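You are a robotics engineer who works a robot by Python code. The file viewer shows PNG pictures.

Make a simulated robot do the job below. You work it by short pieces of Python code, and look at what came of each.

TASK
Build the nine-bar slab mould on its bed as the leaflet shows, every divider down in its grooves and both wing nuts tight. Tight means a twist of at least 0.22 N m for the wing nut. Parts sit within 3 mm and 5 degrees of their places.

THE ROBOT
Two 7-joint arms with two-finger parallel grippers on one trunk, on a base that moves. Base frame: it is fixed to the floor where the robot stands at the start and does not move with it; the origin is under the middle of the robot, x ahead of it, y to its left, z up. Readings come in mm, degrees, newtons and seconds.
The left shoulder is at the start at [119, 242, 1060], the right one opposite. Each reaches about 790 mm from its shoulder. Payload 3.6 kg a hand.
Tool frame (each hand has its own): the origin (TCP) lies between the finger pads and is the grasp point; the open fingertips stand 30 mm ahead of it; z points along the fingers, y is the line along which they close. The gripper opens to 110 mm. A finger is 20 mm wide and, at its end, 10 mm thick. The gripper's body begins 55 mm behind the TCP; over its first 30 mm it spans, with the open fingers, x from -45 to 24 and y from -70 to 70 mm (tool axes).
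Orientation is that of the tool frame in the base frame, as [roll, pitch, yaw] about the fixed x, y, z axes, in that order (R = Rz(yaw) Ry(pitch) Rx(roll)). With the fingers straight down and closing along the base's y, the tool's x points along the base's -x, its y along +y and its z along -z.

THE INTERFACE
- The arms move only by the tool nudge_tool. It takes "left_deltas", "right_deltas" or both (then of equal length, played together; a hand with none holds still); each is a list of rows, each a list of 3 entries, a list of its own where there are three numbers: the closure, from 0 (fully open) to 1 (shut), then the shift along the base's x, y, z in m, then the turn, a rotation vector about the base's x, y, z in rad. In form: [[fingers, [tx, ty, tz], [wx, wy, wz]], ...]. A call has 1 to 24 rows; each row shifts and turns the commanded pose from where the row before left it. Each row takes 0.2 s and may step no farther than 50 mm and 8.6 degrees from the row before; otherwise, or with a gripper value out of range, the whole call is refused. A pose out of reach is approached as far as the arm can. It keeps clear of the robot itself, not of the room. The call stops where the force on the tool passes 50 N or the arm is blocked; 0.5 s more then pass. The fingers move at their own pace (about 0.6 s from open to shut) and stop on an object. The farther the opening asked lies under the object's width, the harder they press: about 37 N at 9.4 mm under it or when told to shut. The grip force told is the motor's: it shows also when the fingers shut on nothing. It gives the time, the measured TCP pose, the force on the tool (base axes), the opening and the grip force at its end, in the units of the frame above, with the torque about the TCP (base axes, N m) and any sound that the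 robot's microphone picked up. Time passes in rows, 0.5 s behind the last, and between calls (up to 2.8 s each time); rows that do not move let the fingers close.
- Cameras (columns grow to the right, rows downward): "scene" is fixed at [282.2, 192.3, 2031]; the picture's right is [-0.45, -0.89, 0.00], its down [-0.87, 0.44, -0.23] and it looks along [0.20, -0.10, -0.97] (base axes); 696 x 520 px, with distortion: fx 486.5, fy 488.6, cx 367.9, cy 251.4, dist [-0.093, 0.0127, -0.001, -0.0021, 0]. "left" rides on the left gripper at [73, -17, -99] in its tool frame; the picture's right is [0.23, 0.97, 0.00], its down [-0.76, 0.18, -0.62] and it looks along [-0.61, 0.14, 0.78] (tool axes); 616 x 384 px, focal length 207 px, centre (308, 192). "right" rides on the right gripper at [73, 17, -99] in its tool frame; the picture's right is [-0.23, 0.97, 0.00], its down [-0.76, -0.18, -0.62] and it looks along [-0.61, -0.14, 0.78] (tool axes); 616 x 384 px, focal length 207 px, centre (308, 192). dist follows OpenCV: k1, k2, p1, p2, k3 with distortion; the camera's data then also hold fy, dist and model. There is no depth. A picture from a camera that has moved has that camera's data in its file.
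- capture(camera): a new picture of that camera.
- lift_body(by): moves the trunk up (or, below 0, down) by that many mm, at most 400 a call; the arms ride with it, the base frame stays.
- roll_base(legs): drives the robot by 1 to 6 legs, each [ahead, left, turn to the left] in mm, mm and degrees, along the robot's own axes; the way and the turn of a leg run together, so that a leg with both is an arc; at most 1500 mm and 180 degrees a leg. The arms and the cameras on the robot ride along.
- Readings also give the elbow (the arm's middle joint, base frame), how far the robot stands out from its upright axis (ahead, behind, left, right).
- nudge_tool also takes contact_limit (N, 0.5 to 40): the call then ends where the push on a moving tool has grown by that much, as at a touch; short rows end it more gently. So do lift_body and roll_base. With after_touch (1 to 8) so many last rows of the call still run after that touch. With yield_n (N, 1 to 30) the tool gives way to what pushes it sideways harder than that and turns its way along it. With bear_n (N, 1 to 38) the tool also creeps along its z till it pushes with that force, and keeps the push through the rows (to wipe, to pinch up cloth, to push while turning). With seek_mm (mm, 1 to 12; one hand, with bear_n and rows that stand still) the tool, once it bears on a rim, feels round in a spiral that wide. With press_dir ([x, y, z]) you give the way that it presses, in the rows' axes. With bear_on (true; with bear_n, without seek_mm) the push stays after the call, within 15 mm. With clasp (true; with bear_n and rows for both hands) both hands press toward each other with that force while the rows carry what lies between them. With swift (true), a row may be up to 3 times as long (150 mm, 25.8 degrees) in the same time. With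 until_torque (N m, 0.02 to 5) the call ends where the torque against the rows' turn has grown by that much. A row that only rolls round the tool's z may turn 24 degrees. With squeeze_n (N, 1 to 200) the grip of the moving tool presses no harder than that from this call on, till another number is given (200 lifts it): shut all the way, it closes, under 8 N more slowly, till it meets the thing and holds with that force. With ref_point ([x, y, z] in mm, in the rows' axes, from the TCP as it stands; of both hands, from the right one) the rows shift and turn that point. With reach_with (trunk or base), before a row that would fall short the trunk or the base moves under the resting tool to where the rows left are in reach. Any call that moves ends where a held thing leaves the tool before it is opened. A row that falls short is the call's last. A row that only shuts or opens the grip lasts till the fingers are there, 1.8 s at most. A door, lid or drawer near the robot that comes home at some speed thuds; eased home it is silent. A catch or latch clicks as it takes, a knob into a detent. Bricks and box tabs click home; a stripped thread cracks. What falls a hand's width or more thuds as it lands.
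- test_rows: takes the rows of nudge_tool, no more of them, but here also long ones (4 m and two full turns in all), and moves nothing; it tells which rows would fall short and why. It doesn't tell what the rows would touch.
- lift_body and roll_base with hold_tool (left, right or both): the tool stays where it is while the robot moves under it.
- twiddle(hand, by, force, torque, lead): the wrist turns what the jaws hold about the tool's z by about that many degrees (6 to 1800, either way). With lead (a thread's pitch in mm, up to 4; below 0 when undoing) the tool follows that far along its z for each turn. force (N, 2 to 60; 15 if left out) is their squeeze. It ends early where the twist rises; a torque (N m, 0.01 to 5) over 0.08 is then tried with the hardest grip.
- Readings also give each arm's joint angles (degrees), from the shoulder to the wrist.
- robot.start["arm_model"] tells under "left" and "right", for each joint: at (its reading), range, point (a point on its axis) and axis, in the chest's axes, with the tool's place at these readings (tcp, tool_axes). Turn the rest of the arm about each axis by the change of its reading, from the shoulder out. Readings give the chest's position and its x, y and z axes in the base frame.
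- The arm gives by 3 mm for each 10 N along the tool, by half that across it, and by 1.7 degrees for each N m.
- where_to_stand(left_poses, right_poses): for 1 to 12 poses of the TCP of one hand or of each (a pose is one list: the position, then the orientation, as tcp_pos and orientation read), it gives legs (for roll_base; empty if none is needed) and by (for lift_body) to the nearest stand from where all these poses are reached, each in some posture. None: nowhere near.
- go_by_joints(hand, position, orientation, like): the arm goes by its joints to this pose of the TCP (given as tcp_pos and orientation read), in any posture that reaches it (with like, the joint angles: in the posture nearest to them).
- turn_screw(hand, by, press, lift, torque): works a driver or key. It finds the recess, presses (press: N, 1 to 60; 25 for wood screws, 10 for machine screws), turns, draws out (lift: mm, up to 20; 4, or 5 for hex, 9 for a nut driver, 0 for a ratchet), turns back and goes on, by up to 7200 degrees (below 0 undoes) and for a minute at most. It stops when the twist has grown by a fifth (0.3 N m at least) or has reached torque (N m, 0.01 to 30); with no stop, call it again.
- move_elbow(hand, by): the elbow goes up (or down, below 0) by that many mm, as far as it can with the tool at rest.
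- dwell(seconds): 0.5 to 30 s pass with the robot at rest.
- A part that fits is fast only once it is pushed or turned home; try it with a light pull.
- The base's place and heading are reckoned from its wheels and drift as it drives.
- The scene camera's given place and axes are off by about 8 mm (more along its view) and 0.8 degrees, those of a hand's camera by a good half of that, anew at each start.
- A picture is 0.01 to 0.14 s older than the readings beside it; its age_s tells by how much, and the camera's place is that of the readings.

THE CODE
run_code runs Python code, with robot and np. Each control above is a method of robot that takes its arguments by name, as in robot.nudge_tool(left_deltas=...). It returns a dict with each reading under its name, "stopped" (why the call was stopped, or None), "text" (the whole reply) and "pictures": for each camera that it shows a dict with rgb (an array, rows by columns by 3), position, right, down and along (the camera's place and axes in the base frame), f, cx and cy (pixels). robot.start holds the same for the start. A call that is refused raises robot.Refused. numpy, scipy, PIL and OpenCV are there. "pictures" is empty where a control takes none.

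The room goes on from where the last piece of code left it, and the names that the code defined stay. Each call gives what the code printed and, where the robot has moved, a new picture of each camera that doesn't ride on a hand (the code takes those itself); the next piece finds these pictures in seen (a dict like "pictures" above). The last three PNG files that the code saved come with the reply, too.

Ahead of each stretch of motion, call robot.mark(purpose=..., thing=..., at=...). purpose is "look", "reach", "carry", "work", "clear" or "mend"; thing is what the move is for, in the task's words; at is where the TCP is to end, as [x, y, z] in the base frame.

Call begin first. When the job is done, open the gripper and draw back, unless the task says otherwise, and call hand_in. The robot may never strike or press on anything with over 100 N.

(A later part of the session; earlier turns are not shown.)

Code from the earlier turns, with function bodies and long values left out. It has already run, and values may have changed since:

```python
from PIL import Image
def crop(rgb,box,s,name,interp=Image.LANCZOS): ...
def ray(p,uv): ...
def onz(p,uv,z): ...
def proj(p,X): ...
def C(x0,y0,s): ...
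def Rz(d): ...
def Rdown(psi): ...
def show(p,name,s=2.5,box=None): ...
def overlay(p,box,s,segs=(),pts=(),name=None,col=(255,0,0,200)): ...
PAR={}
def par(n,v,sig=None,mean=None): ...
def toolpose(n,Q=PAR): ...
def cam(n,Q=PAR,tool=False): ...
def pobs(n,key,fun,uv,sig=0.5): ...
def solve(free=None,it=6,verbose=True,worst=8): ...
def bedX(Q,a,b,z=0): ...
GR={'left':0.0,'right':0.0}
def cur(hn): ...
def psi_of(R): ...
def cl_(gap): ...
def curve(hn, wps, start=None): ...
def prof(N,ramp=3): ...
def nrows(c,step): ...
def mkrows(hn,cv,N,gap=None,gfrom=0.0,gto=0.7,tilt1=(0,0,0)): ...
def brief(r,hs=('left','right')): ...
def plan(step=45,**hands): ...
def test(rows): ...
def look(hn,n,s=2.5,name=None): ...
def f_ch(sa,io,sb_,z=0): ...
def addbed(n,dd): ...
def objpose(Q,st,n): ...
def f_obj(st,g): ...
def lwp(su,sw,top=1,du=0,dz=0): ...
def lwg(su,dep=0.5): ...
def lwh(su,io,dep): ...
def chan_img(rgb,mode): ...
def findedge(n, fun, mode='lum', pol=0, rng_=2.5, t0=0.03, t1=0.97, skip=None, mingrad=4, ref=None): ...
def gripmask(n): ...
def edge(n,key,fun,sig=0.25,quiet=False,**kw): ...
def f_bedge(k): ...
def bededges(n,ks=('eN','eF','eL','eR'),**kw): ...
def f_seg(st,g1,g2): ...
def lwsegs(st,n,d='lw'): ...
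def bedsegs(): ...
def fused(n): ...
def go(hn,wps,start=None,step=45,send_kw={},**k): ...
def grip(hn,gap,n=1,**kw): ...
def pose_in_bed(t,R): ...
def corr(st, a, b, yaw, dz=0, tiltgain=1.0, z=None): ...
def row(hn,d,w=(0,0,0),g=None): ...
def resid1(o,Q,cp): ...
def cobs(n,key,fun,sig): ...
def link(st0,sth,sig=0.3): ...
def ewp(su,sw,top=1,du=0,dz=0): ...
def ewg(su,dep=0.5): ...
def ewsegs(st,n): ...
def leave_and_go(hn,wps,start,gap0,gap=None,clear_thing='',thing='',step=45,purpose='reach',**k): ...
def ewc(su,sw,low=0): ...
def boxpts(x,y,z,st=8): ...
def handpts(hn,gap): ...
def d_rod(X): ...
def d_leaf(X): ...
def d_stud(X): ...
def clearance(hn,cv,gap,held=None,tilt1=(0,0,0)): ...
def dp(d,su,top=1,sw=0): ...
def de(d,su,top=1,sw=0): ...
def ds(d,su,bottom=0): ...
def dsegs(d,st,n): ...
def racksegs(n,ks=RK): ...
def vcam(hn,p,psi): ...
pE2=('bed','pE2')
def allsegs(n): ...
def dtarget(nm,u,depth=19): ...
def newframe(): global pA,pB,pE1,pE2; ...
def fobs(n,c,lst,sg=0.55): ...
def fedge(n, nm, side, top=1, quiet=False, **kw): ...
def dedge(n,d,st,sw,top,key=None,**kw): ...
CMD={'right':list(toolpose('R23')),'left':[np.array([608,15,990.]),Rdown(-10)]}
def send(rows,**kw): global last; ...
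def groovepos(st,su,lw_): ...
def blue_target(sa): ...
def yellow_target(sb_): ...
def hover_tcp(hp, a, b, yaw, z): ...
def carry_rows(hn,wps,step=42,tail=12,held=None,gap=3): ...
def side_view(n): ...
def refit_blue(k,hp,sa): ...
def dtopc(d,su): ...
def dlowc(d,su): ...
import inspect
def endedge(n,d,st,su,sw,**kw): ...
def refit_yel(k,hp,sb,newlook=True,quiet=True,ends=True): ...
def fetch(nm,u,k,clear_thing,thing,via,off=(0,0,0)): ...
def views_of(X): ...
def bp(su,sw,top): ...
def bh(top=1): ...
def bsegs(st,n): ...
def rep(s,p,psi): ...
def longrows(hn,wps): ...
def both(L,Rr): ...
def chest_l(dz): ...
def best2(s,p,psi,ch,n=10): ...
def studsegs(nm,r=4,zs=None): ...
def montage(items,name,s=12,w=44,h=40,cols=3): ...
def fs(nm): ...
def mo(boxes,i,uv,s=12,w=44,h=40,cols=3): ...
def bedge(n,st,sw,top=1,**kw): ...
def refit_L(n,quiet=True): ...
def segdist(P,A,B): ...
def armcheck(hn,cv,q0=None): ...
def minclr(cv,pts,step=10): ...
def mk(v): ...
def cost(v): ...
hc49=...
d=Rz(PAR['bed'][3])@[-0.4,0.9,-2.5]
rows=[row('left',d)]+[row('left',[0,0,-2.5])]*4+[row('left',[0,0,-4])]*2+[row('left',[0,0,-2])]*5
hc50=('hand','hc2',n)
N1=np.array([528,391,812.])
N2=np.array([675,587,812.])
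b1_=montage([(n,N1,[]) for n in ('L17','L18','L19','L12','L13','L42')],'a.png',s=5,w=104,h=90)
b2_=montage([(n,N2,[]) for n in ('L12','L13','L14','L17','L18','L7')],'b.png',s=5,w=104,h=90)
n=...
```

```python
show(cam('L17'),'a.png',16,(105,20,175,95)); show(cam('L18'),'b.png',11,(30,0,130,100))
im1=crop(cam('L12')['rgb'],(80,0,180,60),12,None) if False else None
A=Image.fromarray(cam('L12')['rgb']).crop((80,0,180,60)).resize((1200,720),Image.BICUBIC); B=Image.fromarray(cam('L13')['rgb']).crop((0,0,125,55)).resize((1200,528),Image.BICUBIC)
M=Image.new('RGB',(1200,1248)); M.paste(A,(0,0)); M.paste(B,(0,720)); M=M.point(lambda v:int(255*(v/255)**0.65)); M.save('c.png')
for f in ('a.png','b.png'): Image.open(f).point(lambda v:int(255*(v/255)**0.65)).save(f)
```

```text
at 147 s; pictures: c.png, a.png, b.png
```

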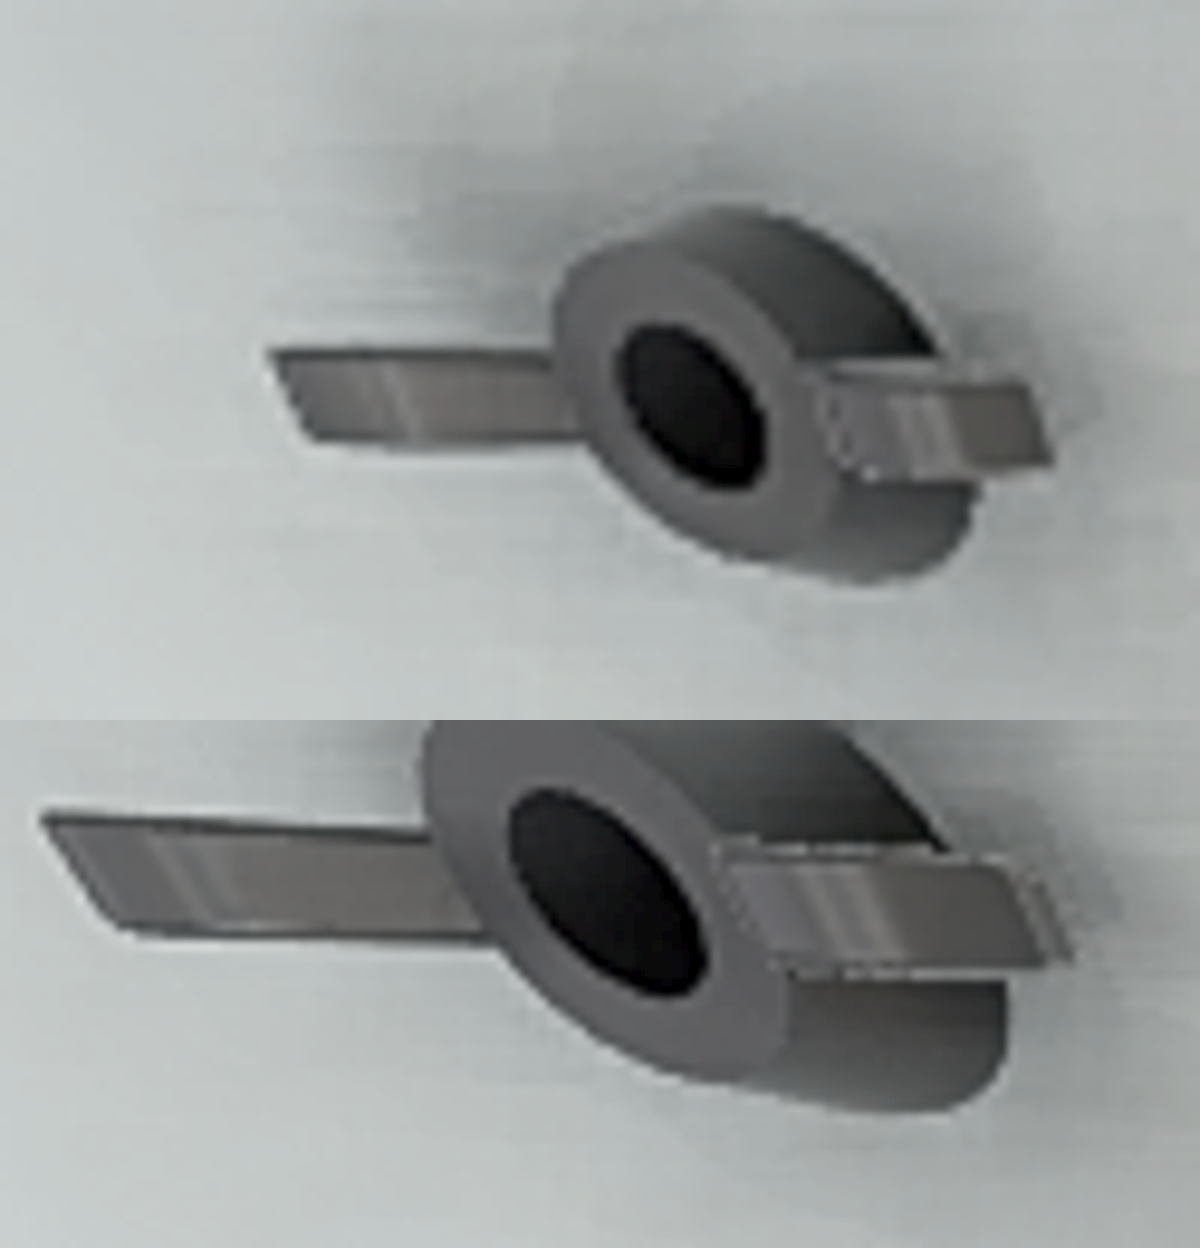

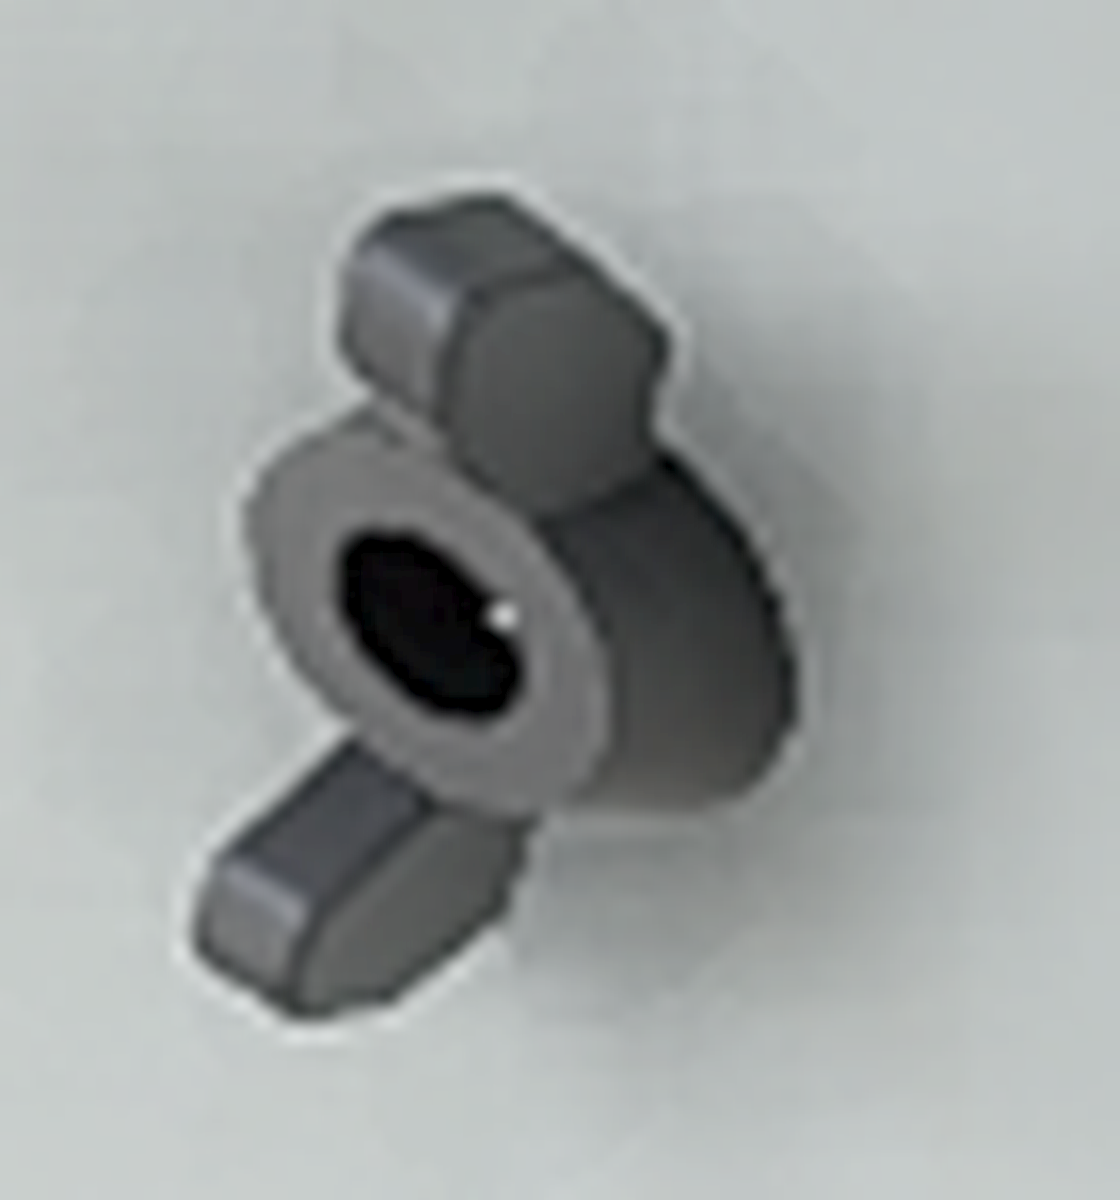

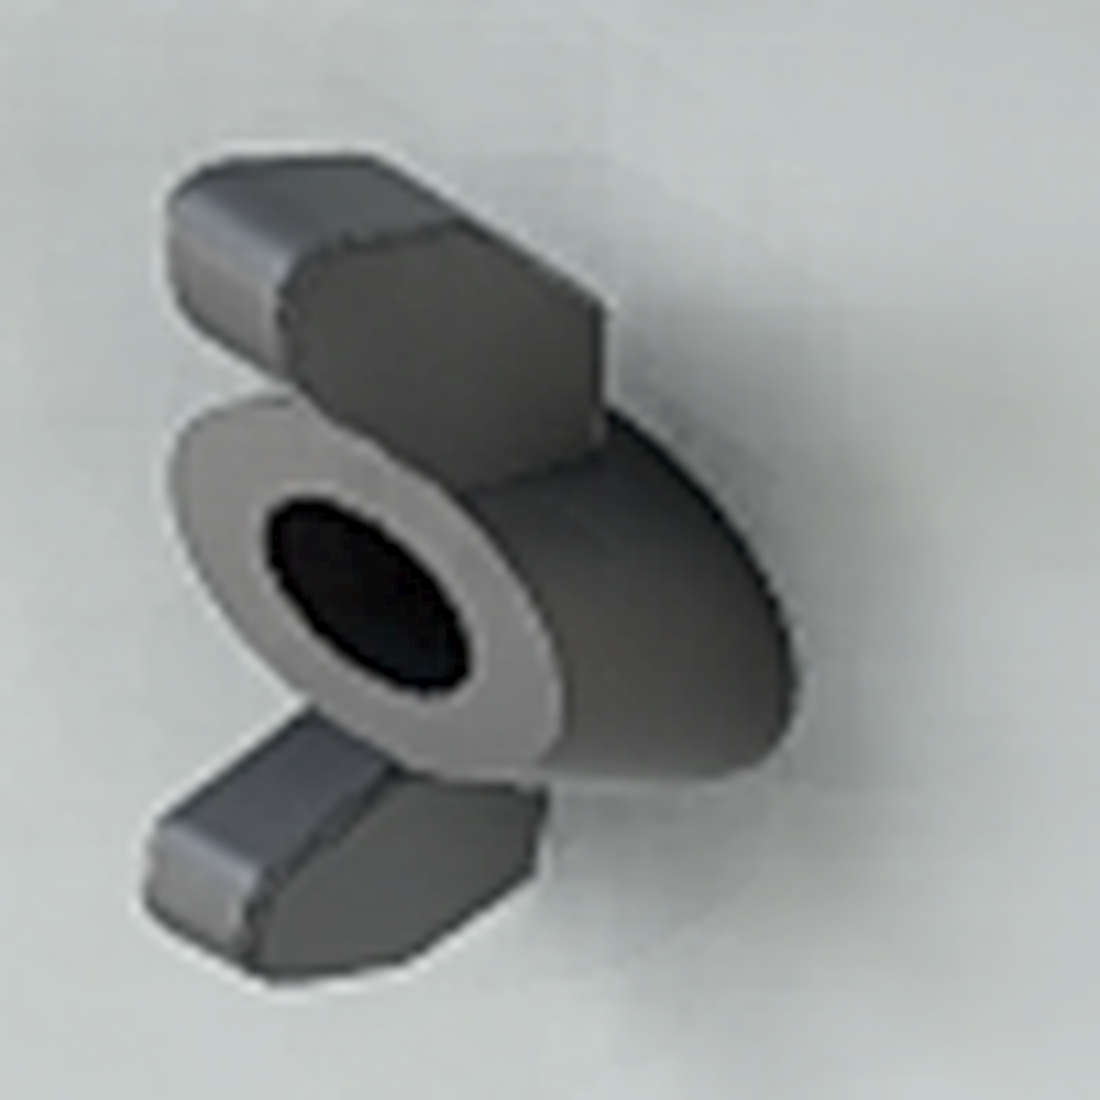

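```python
from scipy.optimize import least_squares
a17=C(105,20,16); a18=C(30,0,11); a12=C(80,0,12); a13=lambda u,v:np.array([u/9.6,(v-720)/9.6])
ZT=PAR['table'][0]
def nutres(x,ret=False):
    x1,y1,w1,x2,y2,w2,h,rt,rb,rh,t,p1u,p1z,p2u,p2z=x; r=[]
    def P(k,u,w,z):
        xx,yy,ww=(x1,y1,w1) if k==1 else (x2,y2,w2); return np.array([xx,yy,ZT])+Rz(ww)@[u,w,z]
    def pt(n,X,uv,s=0.4): r.extend((proj(cam(n),X)[0]-uv)/s)
    def circ(n,k,z,rad,uvs):
        for uv in uvs: r.append((np.linalg.norm((onz(cam(n),uv,ZT+z)-P(k,0,0,z))[:2])-rad)/0.25)
    pt('L17',P(1,0,0,h),a17(430,623)); pt('L18',P(1,0,0,h),a18(368,596)); pt('L42',P(1,0,0,h),np.array([215/5-11,211/5+99]),0.7)
    pt('L12',P(2,0,0,h),a12(692,407)); pt('L13',P(2,0,0,h),a13(607,893)); pt('L7',P(2,0,0,h),np.array([165/5-3,207/5+160]),0.9)
    circ('L18',1,h,rt,[a18(*q) for q in [(168,470),(250,395),(240,640),(500,778),(565,700),(470,500)]])
    circ('L17',1,h,rt,[a17(*q) for q in [(245,520),(300,680),(610,690),(540,520)]])
    circ('L12',2,h,rt,[a12(*q) for q in [(553,320),(640,243),(650,505),(790,345)]])
    circ('L18',1,0,rb,[a18(*q) for q in [(797,700),(700,485),(750,768),(630,410)]])
    circ('L17',1,0,rb,[a17(*q) for q in [(797,700),(730,530),(740,800)]])
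    circ('L12',2,0,rb,[a12(*q) for q in [(740,207),(880,285),(965,535),(900,580)]])
    circ('L13',2,0,rb,[a13(*q) for q in [(1005,1030),(950,1107),(860,760)]])
    circ('L18',1,h,rh,[a18(*q) for q in [(265,545),(315,497),(470,660),(420,695)]])
    for n,a,qs in (('L18',a18,[(460,222),(603,307),(400,962),(537,870)]),('L17',a17,[(570,268),(668,345),(395,1000),(508,912)])):
        pt(n,P(1,-p1u,t,p1z),a(*qs[0]),0.7); pt(n,P(1,-p2u,t,p2z),a(*qs[1]),0.7); pt(n,P(1,p1u,t,p1z),a(*qs[2]),0.7); pt(n,P(1,p2u,t,p2z),a(*qs[3]),0.7)
    pt('L18',P(1,-p1u,-t,p1z),a18(368,155),0.7); pt('L17',P(1,-p1u,-t,p1z),a17(497,195),0.7)
    # nut 2 wing sides
    for n,a,qs,sg in (('L12',a12,[(380,350),(900,370)],1),('L12',a12,[(410,445),(930,480)],-1),('L13',a13,[(160,818),(830,848)],1),('L13',a13,[(210,935),(880,978)],-1)):
        for q in qs: r.append(((Rz(-w2)@(onz(cam(n),a(*q),ZT+22)-P(2,0,0,22)))[1]+sg*t)/0.5)
    return np.array(r)
x0=[528,391,-33,675,587,90,13,8,9.5,4,2.5,22,14,15,4]
rr=least_squares(nutres,x0,loss='soft_l1'); print(rr.x.round(1).tolist(),np.sqrt(np.mean(rr.fun**2)),np.abs(rr.fun).max())
x=rr.x
def onwing(n,uv,k=1,sw=1):
    o,d=ray(cam(n),uv); c=np.array([x[0],x[1],ZT]); R=Rz(x[2]); o=R.T@(o-c); d=R.T@d; s=(sw*x[10]-o[1])/d[1]; return (o+s*d).round(1)
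for q in [(460,222),(350,240),(300,270),(278,310),(290,365),(340,420),(460,492),(603,440),(603,307),(395,772),(265,880),(245,940),(280,980),(400,962),(537,870),(548,795)]: print(q,onwing('L18',a18(*q)))
```

```text
[533.5, 396.8, -33.9, 687.7, 597.8, 93.1, 12.4, 8.1, 10.0, 4.2, 2.1, 20.3, 11.8, 16.4, 3.6] 1.1306962226548614 4.183784162266946
(460, 222) [-20.7   2.1  12.1]
(350, 240) [-19.8   2.1  17.6]
(300, 270) [-18.4   2.1  19.9]
(278, 310) [-16.6   2.1  20.9]
(290, 365) [-14.1   2.1  20.1]
(340, 420) [-11.3   2.1  17.5]
(460, 492) [-7.3  2.1 10.8]
(603, 440) [-9.5  2.1  2.6]
(603, 307) [-16.6   2.1   3.6]
(395, 772) [ 8.1  2.1 13.1]
(265, 880) [13.   2.1 20. ]
(245, 940) [16.4  2.1 20.9]
(280, 980) [19.5  2.1 18.9]
(400, 962) [20.3  2.1 11.8]
(537, 870) [16.3  2.1  3.4]
(548, 795) [11.4  2.1  3.3]
at 147 s; pictures: none, as the robot has not moved
```

```python
par('nut',[12.3,8.1,10.0,4.2,2.1]); par('n1',x[0:3],[1,1,1]); par('n2',x[3:6],[1,1,1]); n1=('table','n1'); n2=('table','n2')
WING=np.array([(8.1,12.6),(11.3,17.5),(14,20.2),(16.5,20.9),(18.4,19.9),(19.7,17.9),(20.5,12),(16.4,3.5),(9.6,3.0)])
def nutsegs(st,n=None):
    t,R=objpose(PAR,st,n); h,rt,rb,rh,tw=PAR['nut']; th=np.linspace(0,2*np.pi,21); L=[]
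    for r_,z in ((rt,h),(rb,0),(rh,h)): L.append(np.array([(r_*np.cos(a),r_*np.sin(a),z) for a in th]))
    for su in (-1,1):
        for sw in (-1,1): L.append(np.array([(su*u_,sw*tw,z) for u_,z in WING]))
    o=[]
    for P_ in L:
        X=P_@R.T+t; o+=[X[i:i+2] for i in range(len(X)-1)]
    return o
gn=np.r_[PAR['n2'][:2],ZT+36]; psn=PAR['n2'][2]-90; print(gn,psn)
t0=CMD['left'][0]; s0=psi_of(CMD['left'][1])
wps=[(t0[0],t0[1],925,s0),(500,-330,950,s0),(600,-80,960,-6),(712,200,975,-3),(742,385,972,0),(722,530,950,2),(gn[0]+2,gn[1]-4,895,psn),(gn[0],gn[1],gn[2]+8+12,psn)]
cv=curve('left',wps,CMD['left']); clearance('left',cv,56); armcheck('left',cv); print(cv[1][-1])
gg=GR['left']; GR['left']=cl_(56)
rows=[row('left',[0,0,0])]+mkrows('left',cv,nrows(cv[1],48))+[row('left',[0,0,-12*f]) for f in (0.45,0.35,0.2)]; GR['left']=gg
r=test({'left':rows})
```

```text
[687.7 597.8 838. ] 3.141926539494875
{'rod': (55, [736.0, 460.0, 965.0, 1.0]), 'leaf': (93, [739.0, 334.0, 973.0, -1.0]), 'stud': (20, [477.0, -392.0, 899.0, -8.0])}
link axis to rod (119, [666.0, 69.0, 970.0, -5.0], [592.0, 337.0, 1080.0]) joint margin (np.float64(7.6), 2, [477.0, -392.0, 927.0, -8.0]) end q [117.0, 109.0, -96.0, 47.0, -132.0, 111.0, -64.0] elbow [455.0, 426.0, 1046.0]
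1139.3807452718722
31 rows: every row is in reach
at 147 s; pictures: scene
```

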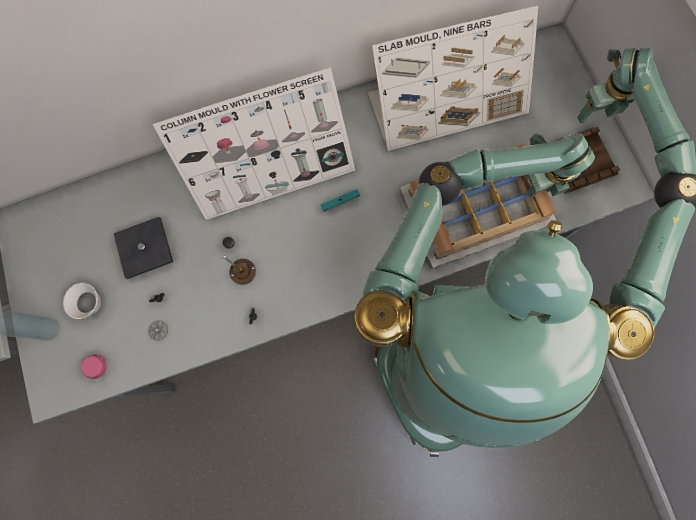

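```python
robot.mark(purpose='clear',thing='clamp bar',at=[477,-392,925]); r=send({'left':rows[:1]})
robot.mark(purpose='reach',thing='wing nut',at=gn.round().tolist()); r=send({'left':rows[1:]})
look('left','L51'); look('right','R51')
overlay(cam('L51'),(240,100,380,220),9,nutsegs(n2),name='a.png'); show(cam('L51'),'b.png',2.6); show(cam('R51'),'c.png',5,(0,120,260,320))
```

```text
t 148.1 stopped: None
left [477.3, -391.8, 896.3] [-179.9, 0.0, -7.6] F [0.3, 0.0, 0.5] T [0.02, -0.01, 0.01] gap 55.7 0.0 
     q [103.7, -15.1, -82.3, 66.6, -135.8, 119.4, 63.8] elb [555.6, -112.3, 1055.6]
  | left joints allow a turn about the tool's z of: [240.0, -120.0]
chest [220.8, -70.8, 1068.6] [137.4, -20.9, -30.5]
left meas-cmd [ 0.2  0.4 -2.3] [0.1, -0.01, -0.03]
t 155.3 stopped: None
left [686.7, 597.1, 845.9] [-179.6, -0.2, 2.9] F [0.2, 0.2, 0.8] T [-0.01, 0.0, 0.0] gap 55.7 0.1 
     q [109.3, 109.1, -97.3, 48.8, -120.9, 103.8, -59.4] elb [453.1, 427.4, 1052.7]
  | left joints allow a turn about the tool's z of: [110.0, -240.0]
chest [221.4, -70.5, 1066.7] [137.4, -20.9, -30.5]
left meas-cmd [-1.  -0.7 -0.1] [0.41, -0.18, -0.24]
at 155 s; pictures: scene, a.png, b.png, c.png
```

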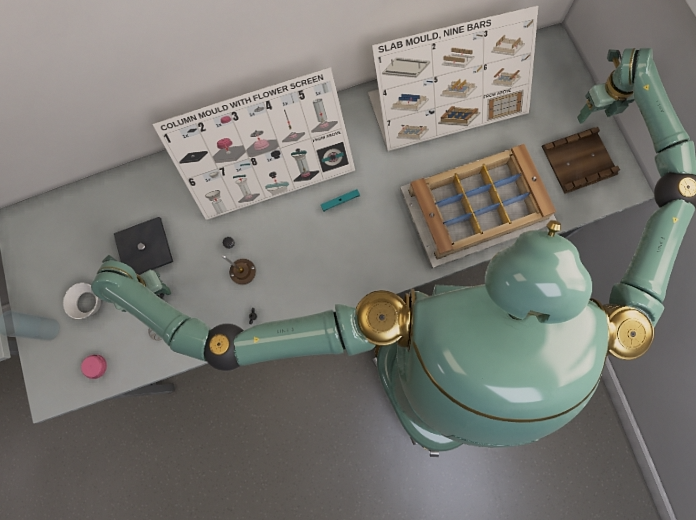

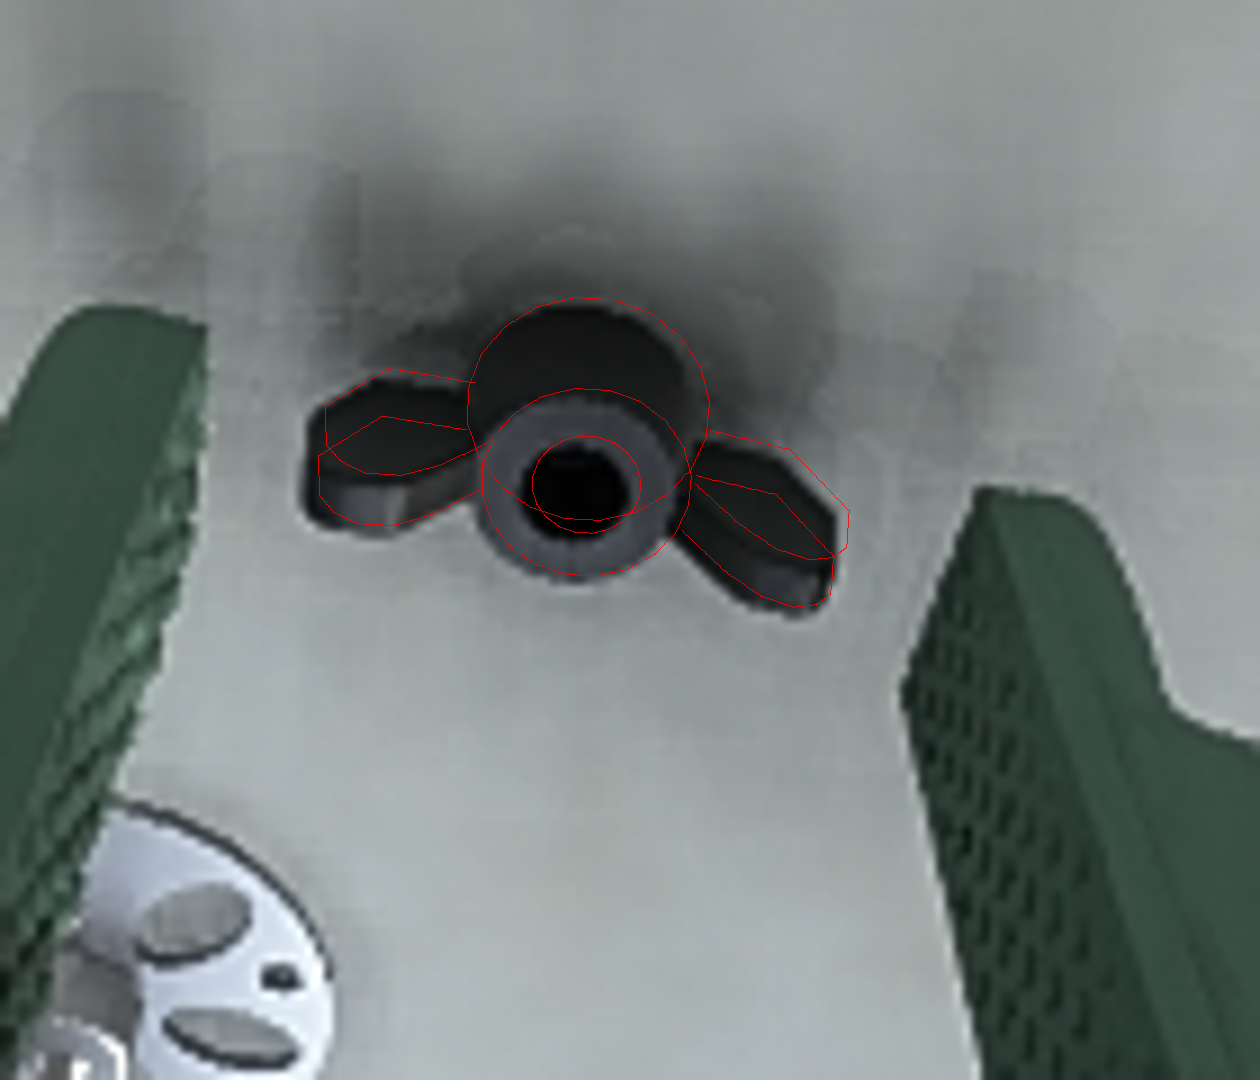

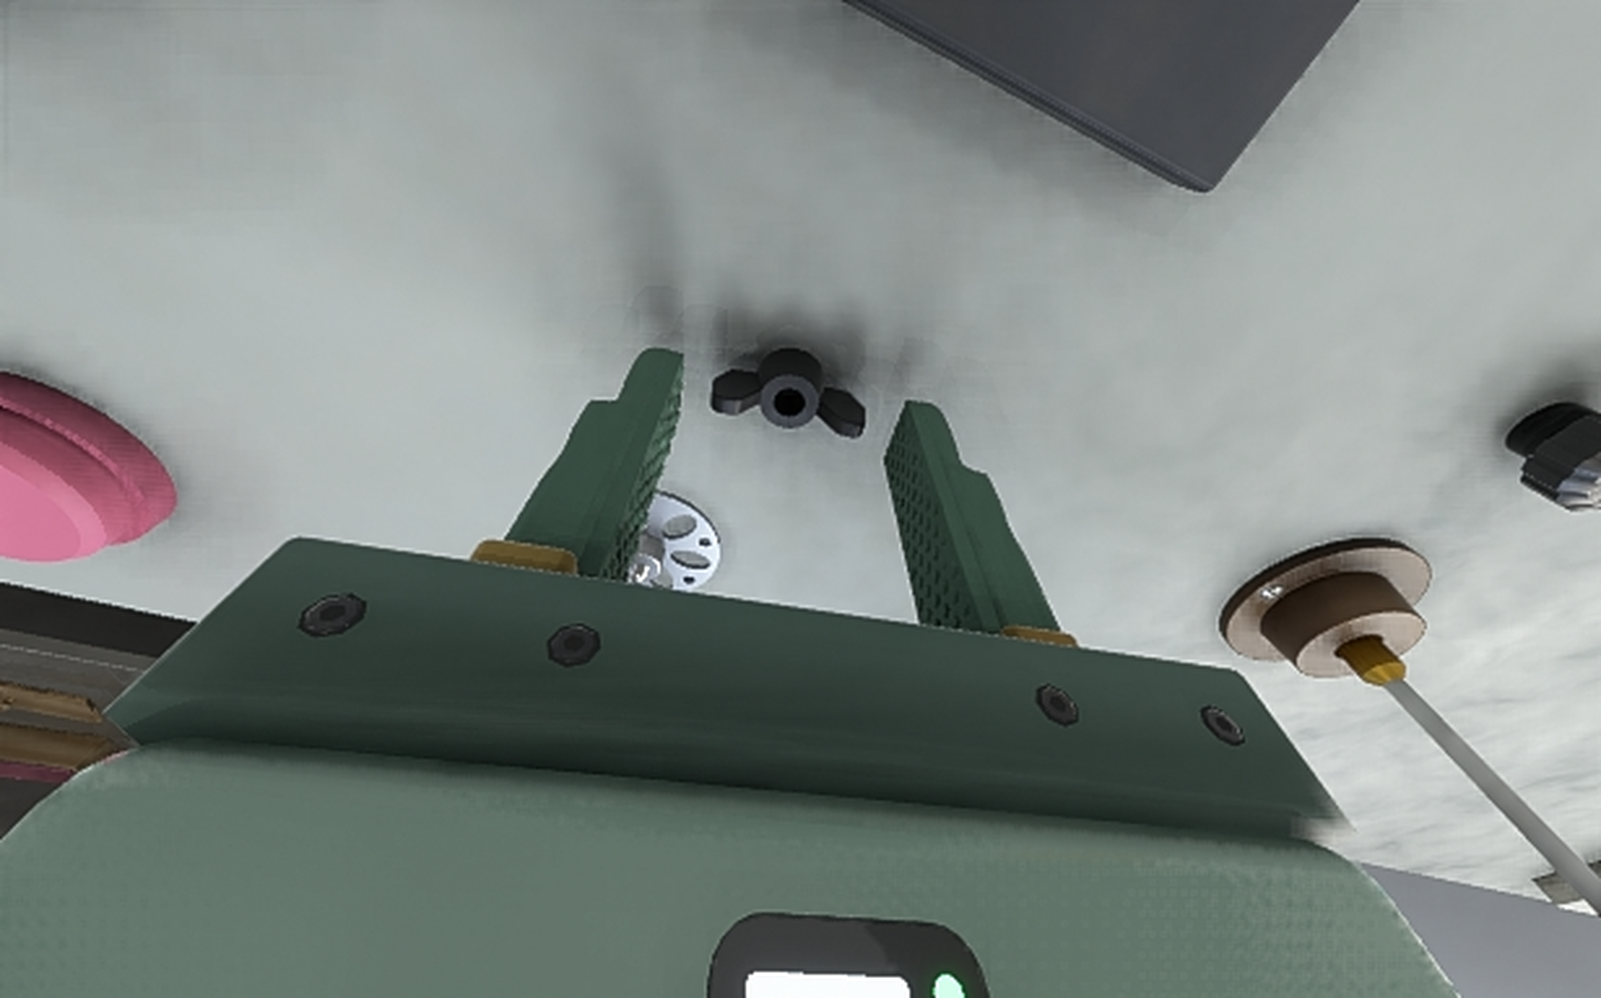

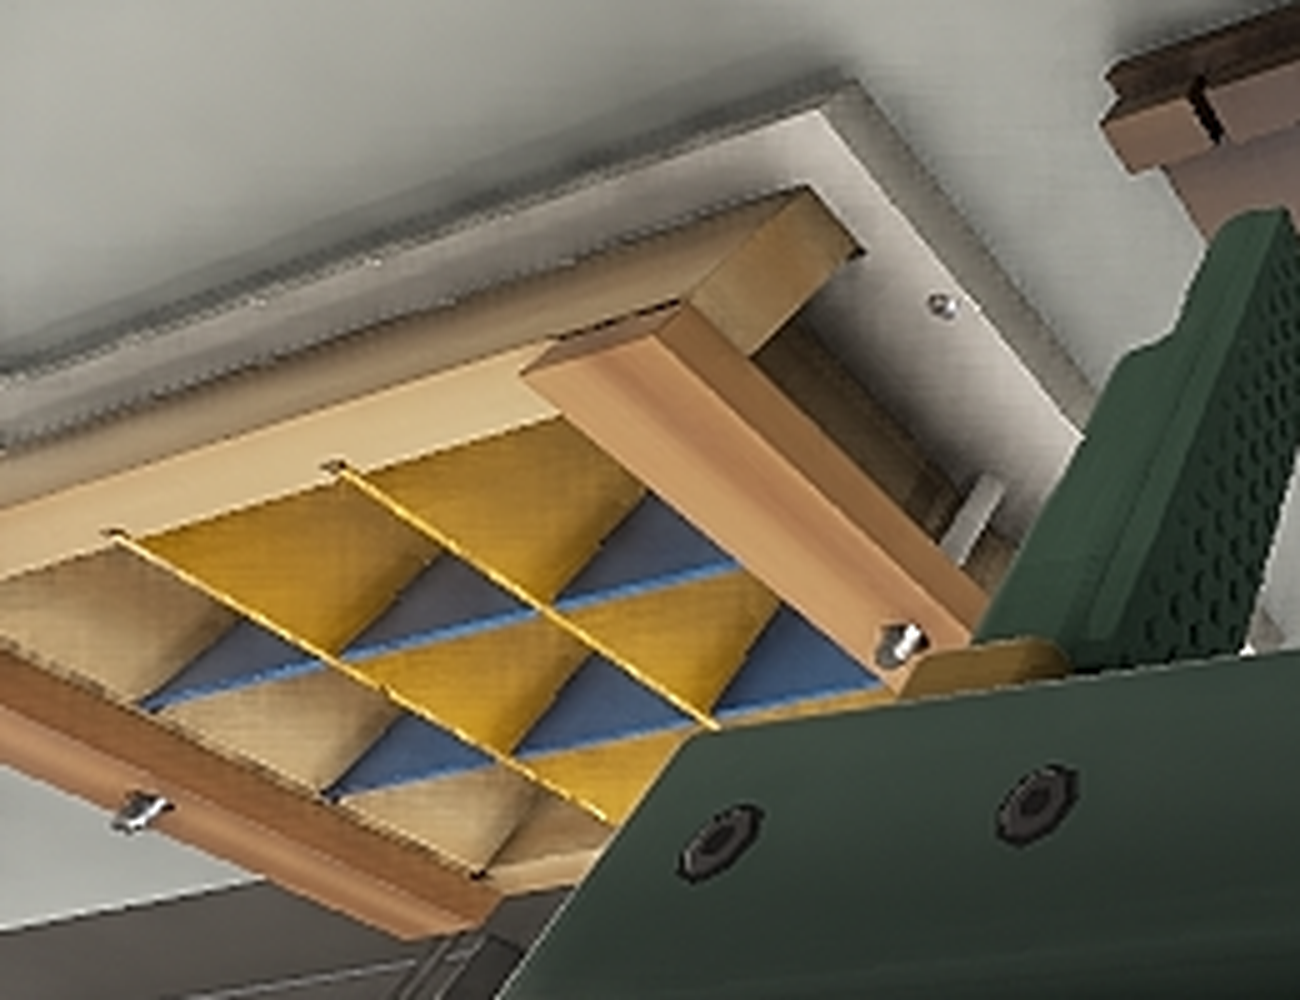

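```python
def nh(): return lambda Q:(0,0,Q['nut'][0])
def nutfit(n,x0,free=(0,1,3),box=(262,118,348,180),dbg=None,hand=True,thr=None):
    pass
cc=C(240,100,9)
par('n2',PAR['n2'],[3,3,3]); par('nut',PAR['nut'],0.0001)
pobs('L51','n2h',f_obj(n2,nh()),cc(576,493),0.3)
pobs('L51','n2w1',f_obj(n2,lambda Q:(16.4,-2.1,3.5)),cc(378,377),0.7); pobs('L51','n2w2',f_obj(n2,lambda Q:(-16.4,-2.1,3.5)),cc(778,458),0.7)
solve(verbose=False,it=3); t,R=objpose(PAR,n2,None); tt,Rt=toolpose('L51'); e=Rt.T@(t-tt); print(PAR['n2'],e,psi_of(R)-90-psi_of(Rt))
overlay(cam('L51'),(260,120,350,185),14,nutsegs(n2),name='a.png')
par('pc2',[0,-142.4,45,0,0,0],[1,1,1,1,2,1]); pc2=('bed','pc2'); par('pc1',[0,142,45,0,0,0],[1,1,1,1,2,1]); pc1=('bed','pc1')
overlay(cam('R51'),(95,165,165,225),16,bsegs(pc2,None),name='b.png',col=(255,0,0,90))
```

```text
[686.8 598.5  93.2] [ 0.3 -0.2 43.1] 0.3215398308834785
at 155 s; pictures: a.png, b.png
```

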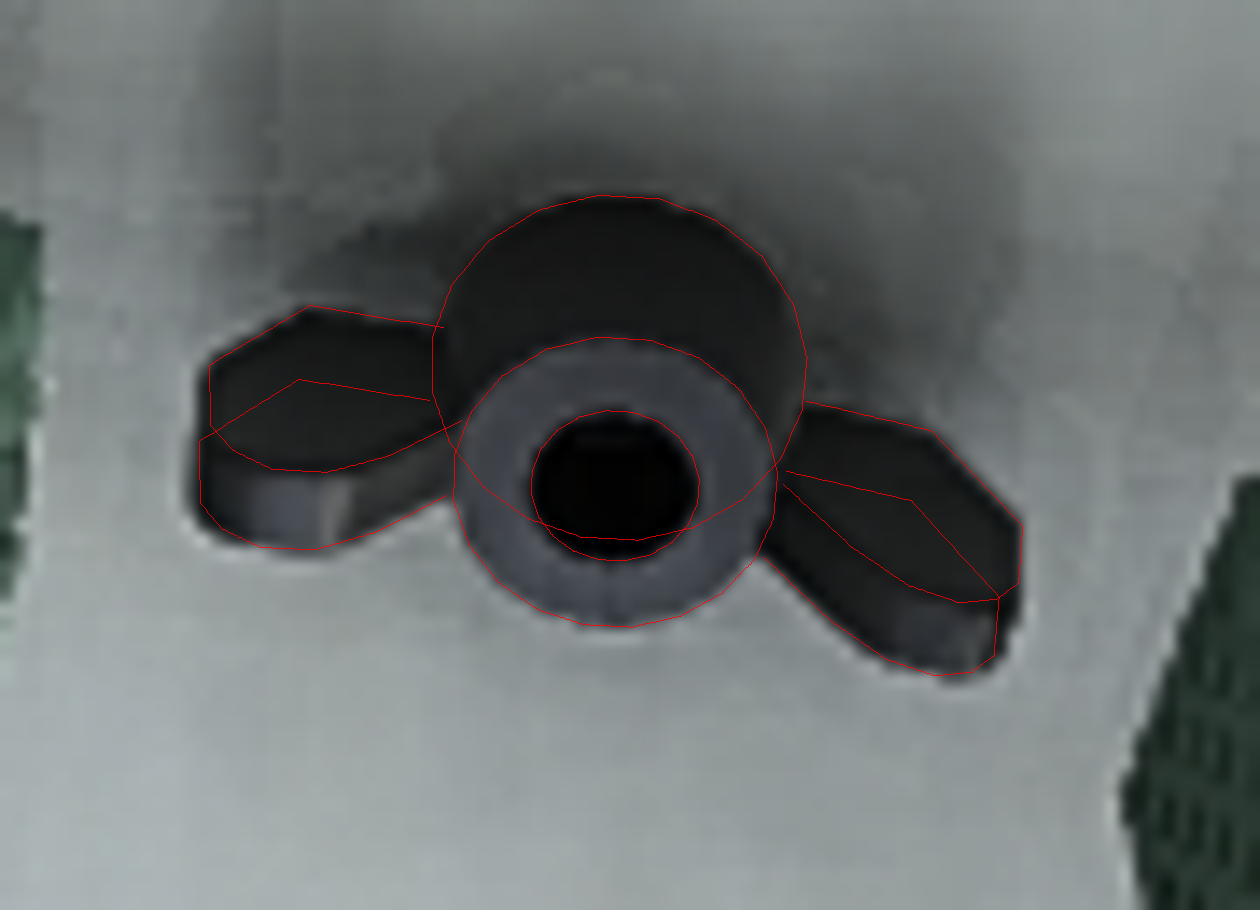

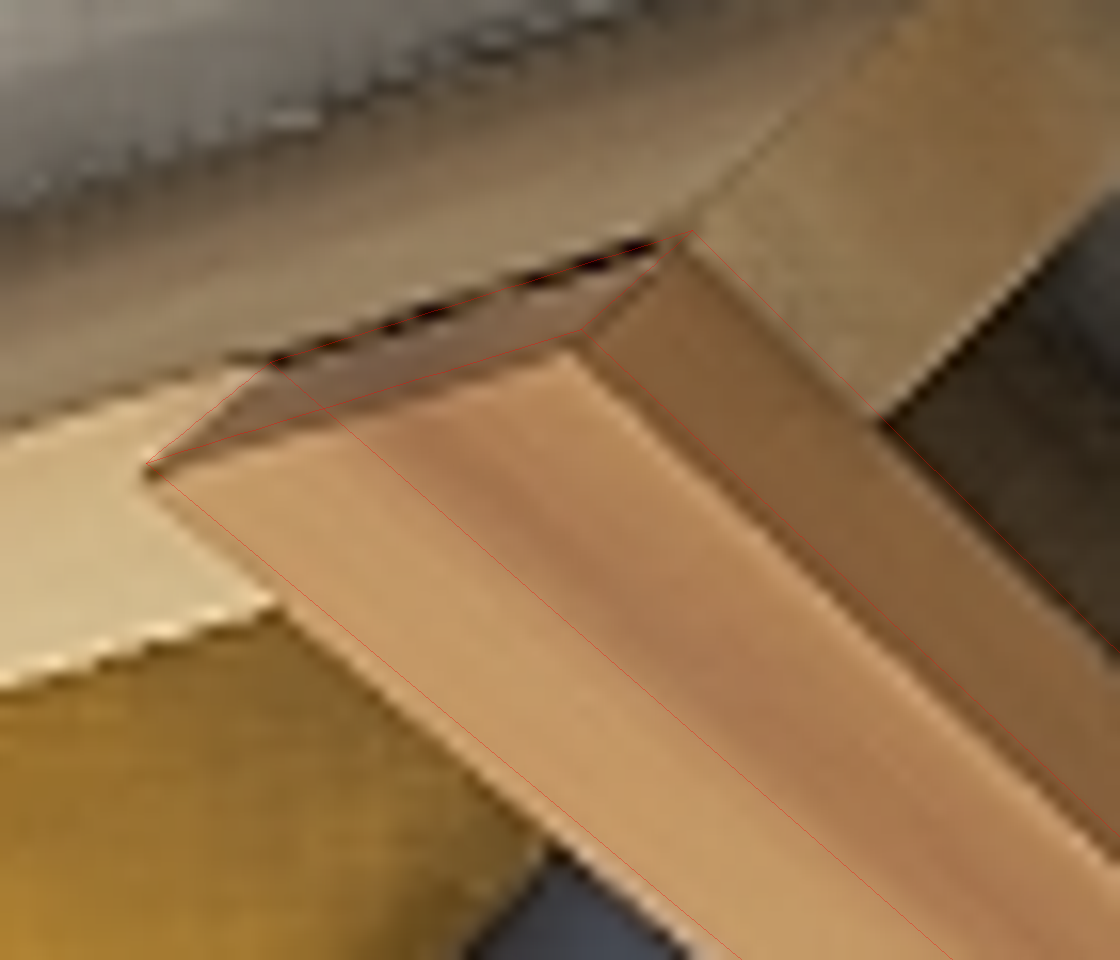

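```python
dz=-(e[2]-34.5); d=Rt@[e[0]*0.7,e[1]*0.7,0]; d[2]=dz; print(d)
r=send({'left':[row('left',d*0.6,g=52),row('left',d*0.4,g=49)]},contact_limit=6)
look('left','L52'); tt,Rt=toolpose('L52'); print(Rt.T@(t-tt))
overlay(cam('L52'),(260,120,350,185),14,nutsegs(n2),name='b.png')
```

```text
[ 0.2  0.2 -8.6]
t 156.1 stopped: None
left [688.9, 597.2, 837.6] [-179.6, 0.0, 3.2] F [0.6, 0.6, 0.4] T [0.02, -0.03, -0.04] gap 48.9 0.1 
     q [110.5, 108.5, -99.9, 47.5, -119.5, 102.2, -58.9] elb [457.3, 424.3, 1049.2]
  | left joints allow a turn about the tool's z of: [110.0, -240.0]
chest [221.5, -70.5, 1066.7] [137.4, -20.9, -30.5]
left meas-cmd [ 1.  -0.8  0.3] [0.4, 0.02, 0.06]
[-1.3 -0.3 35.3]
at 156 s; pictures: scene, b.png
```

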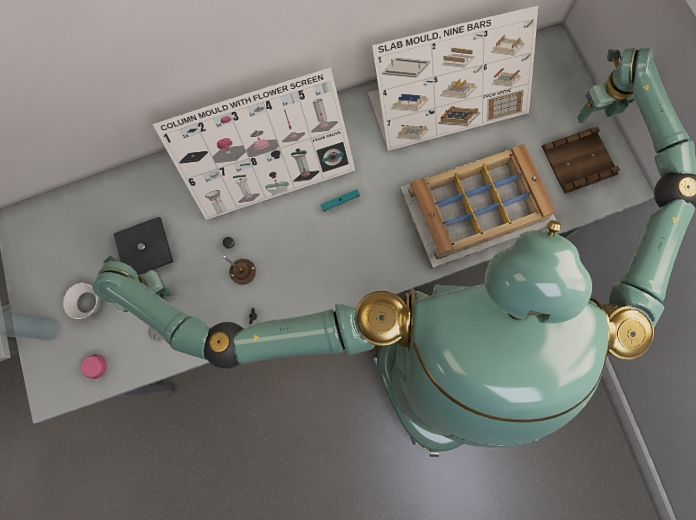

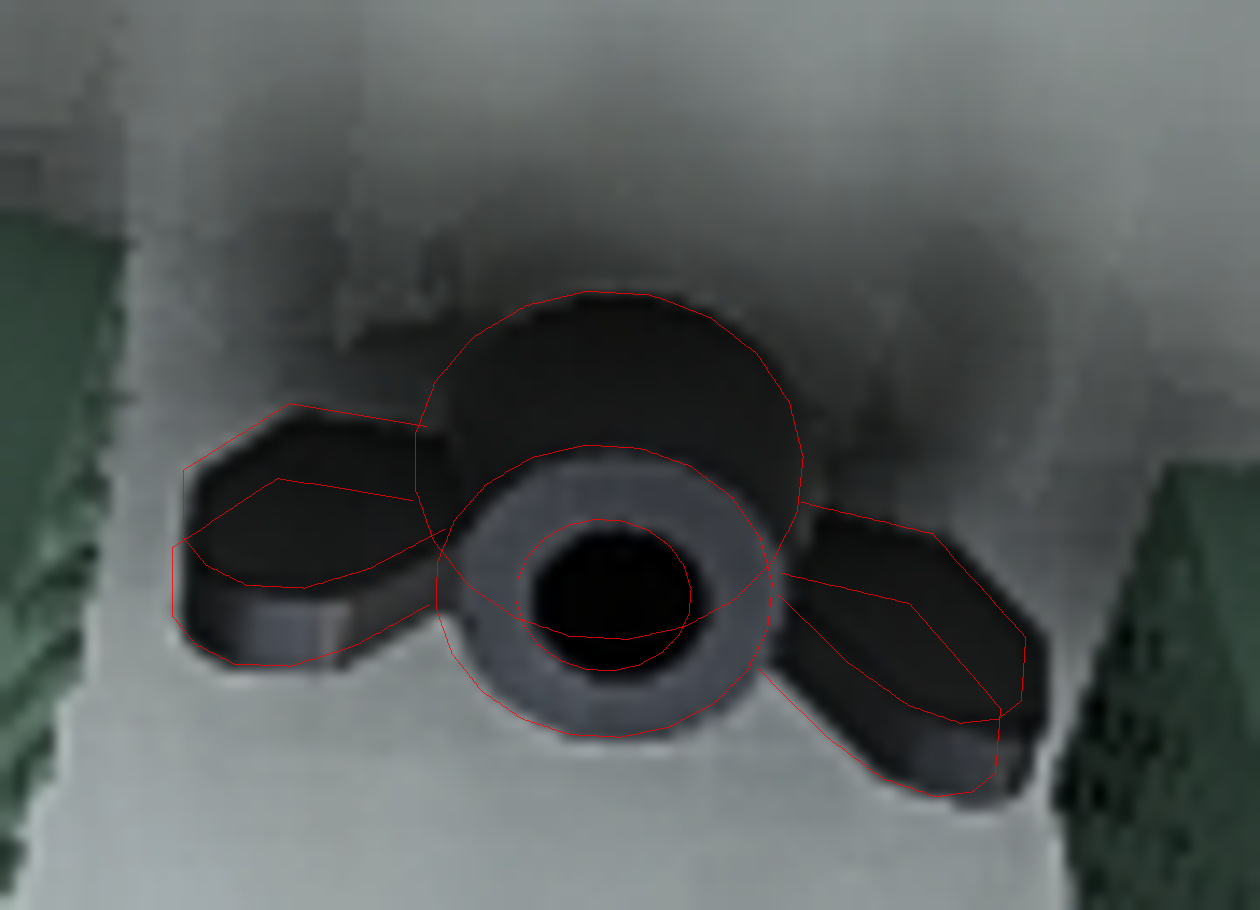

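```python
c26=C(260,120,14)
pobs('L52','n2h',f_obj(n2,nh()),c26(619,606),0.3); solve(verbose=False,it=2); t,R=objpose(PAR,n2,None); tt,Rt=toolpose('L52'); e=Rt.T@(t-tt); print(e)
d=Rt@[e[0]*0.9,0,0]; d[2]=-0.4
r=send({'left':[row('left',d,g=46),row('left',[0,0,0],g=46),row('left',[0,0,0],g=30)]})
look('left','L53'); tt,Rt=toolpose('L53'); h=Rt.T@(t-tt); print(h)
par('hn2',[h[0],0,h[2],90,0,0],[2,0.3,0.6,2,1,2]); hn53=('hand','hn2','L53')
overlay(cam('L53'),(260,120,350,185),14,nutsegs(hn53),name='b.png')
```

```text
[-1.6  0.4 35.3]
t 157.3 stopped: None
left [685.8, 597.6, 836.2] [-179.7, -0.5, 3.1] F [0.2, 0.2, 0.6] T [0.02, -0.01, 0.0] gap 40.3 37.2 
     q [115.8, 109.2, -101.8, 48.3, -123.4, 103.5, -59.2] elb [452.5, 428.4, 1045.2]
  | left joints allow a turn about the tool's z of: [110.0, -240.0]
chest [218.8, -69.0, 1070.7] [137.4, -20.9, -30.5]
left meas-cmd [-0.6 -0.3 -0.7] [0.33, -0.48, -0.04]
[ 0.6  0.  34.3]
at 157 s; pictures: scene, b.png
```

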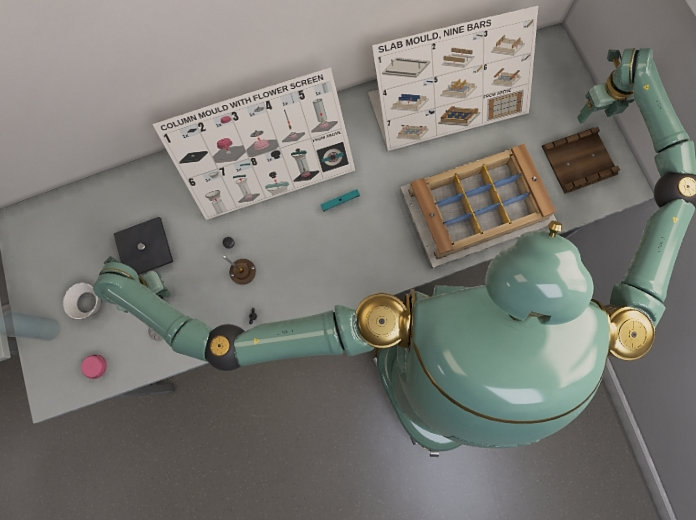

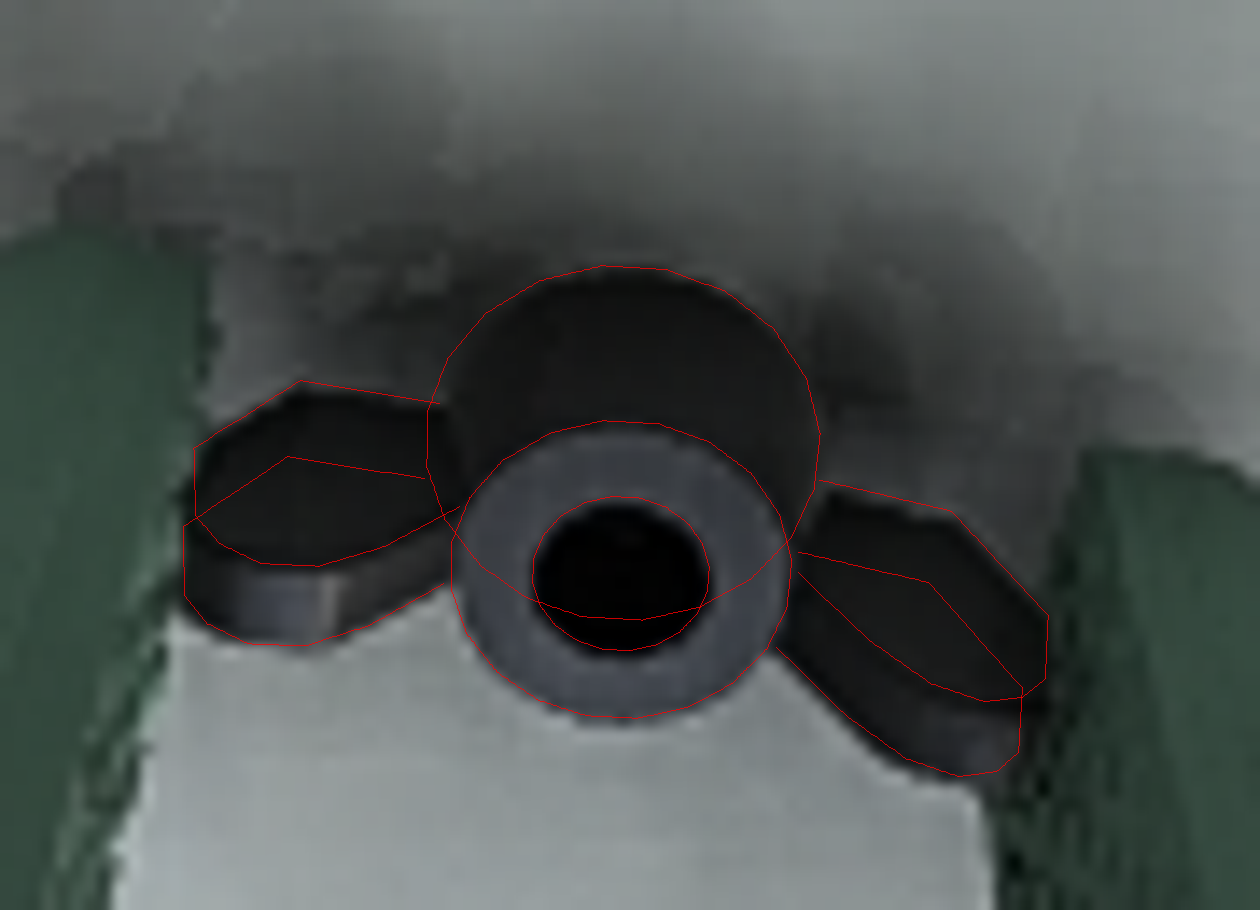

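```python
pobs('L53','n2h',f_obj(hn53,nh()),c26(621,579),0.25); pobs('L53','n2w1',f_obj(hn53,lambda Q:(16.4,-2.1,3.5)),c26(305,388),0.6); pobs('L53','n2w2',f_obj(hn53,lambda Q:(-16.4,-2.1,3.5)),c26(946,520),0.6)
solve(verbose=False,it=3); print(PAR['hn2'])
psE=85.; hp=PAR['hn2']
g=bedX(PAR,PAR['sR'][0],PAR['sR'][1],PAR['sR'][2]+15)-Rdown(psE)@hp[:3]; print(g)
t0=CMD['left'][0]; s0=psi_of(CMD['left'][1]); heldN=((-10,10),(-20,20),(13,35))
wps=[(t0[0]+1,t0[1]-2,880,s0),(718,535,950,s0+5),(742,385,972,15),(712,200,975,28),(610,-80,968,55),(g[0]+15,g[1]+55,958,psE-3),(g[0],g[1],g[2],psE)]
rowsN=carry_rows('left',wps,step=48,held=heldN,gap=41); armcheck('left',curve('left',wps,CMD['left']))
r=test(rowsN)
for pe in (85,95):
    w=wps[:-1]+[(g[0],g[1],g[2],pe),(g[0],g[1],g[2]-17,pe)]+[(g[0],g[1],g[2]-17,pe-40*k) for k in range(1,9)]+[(g[0],g[1],g[2]-25,pe-320+45*k) for k in range(1,5)]
    test(longrows('left',w))
```

```text
[ 0.2  0.  34.4 89.7  0.1 -0.5]
[ 509.3 -397.4  934. ]
{'rod': (46, [735.0, 312.0, 974.0, 20.0]), 'leaf': (98, [741.0, 356.0, 973.0, 17.0]), 'stud': (27, [512.0, -389.0, 948.0, 85.0])}
link axis to rod (120, [667.0, 63.0, 973.0, 41.0], [597.0, 332.0, 1082.0]) joint margin (np.float64(7.0), 2, [509.0, -397.0, 934.0, 85.0]) end q [105.0, -16.0, -75.0, 59.0, -145.0, 128.0, 144.0] elbow [552.0, -117.0, 1067.0]
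29 rows: every row is in reach
20 rows: every row is in reach
20 rows: every row is in reach
at 157 s; pictures: scene
```

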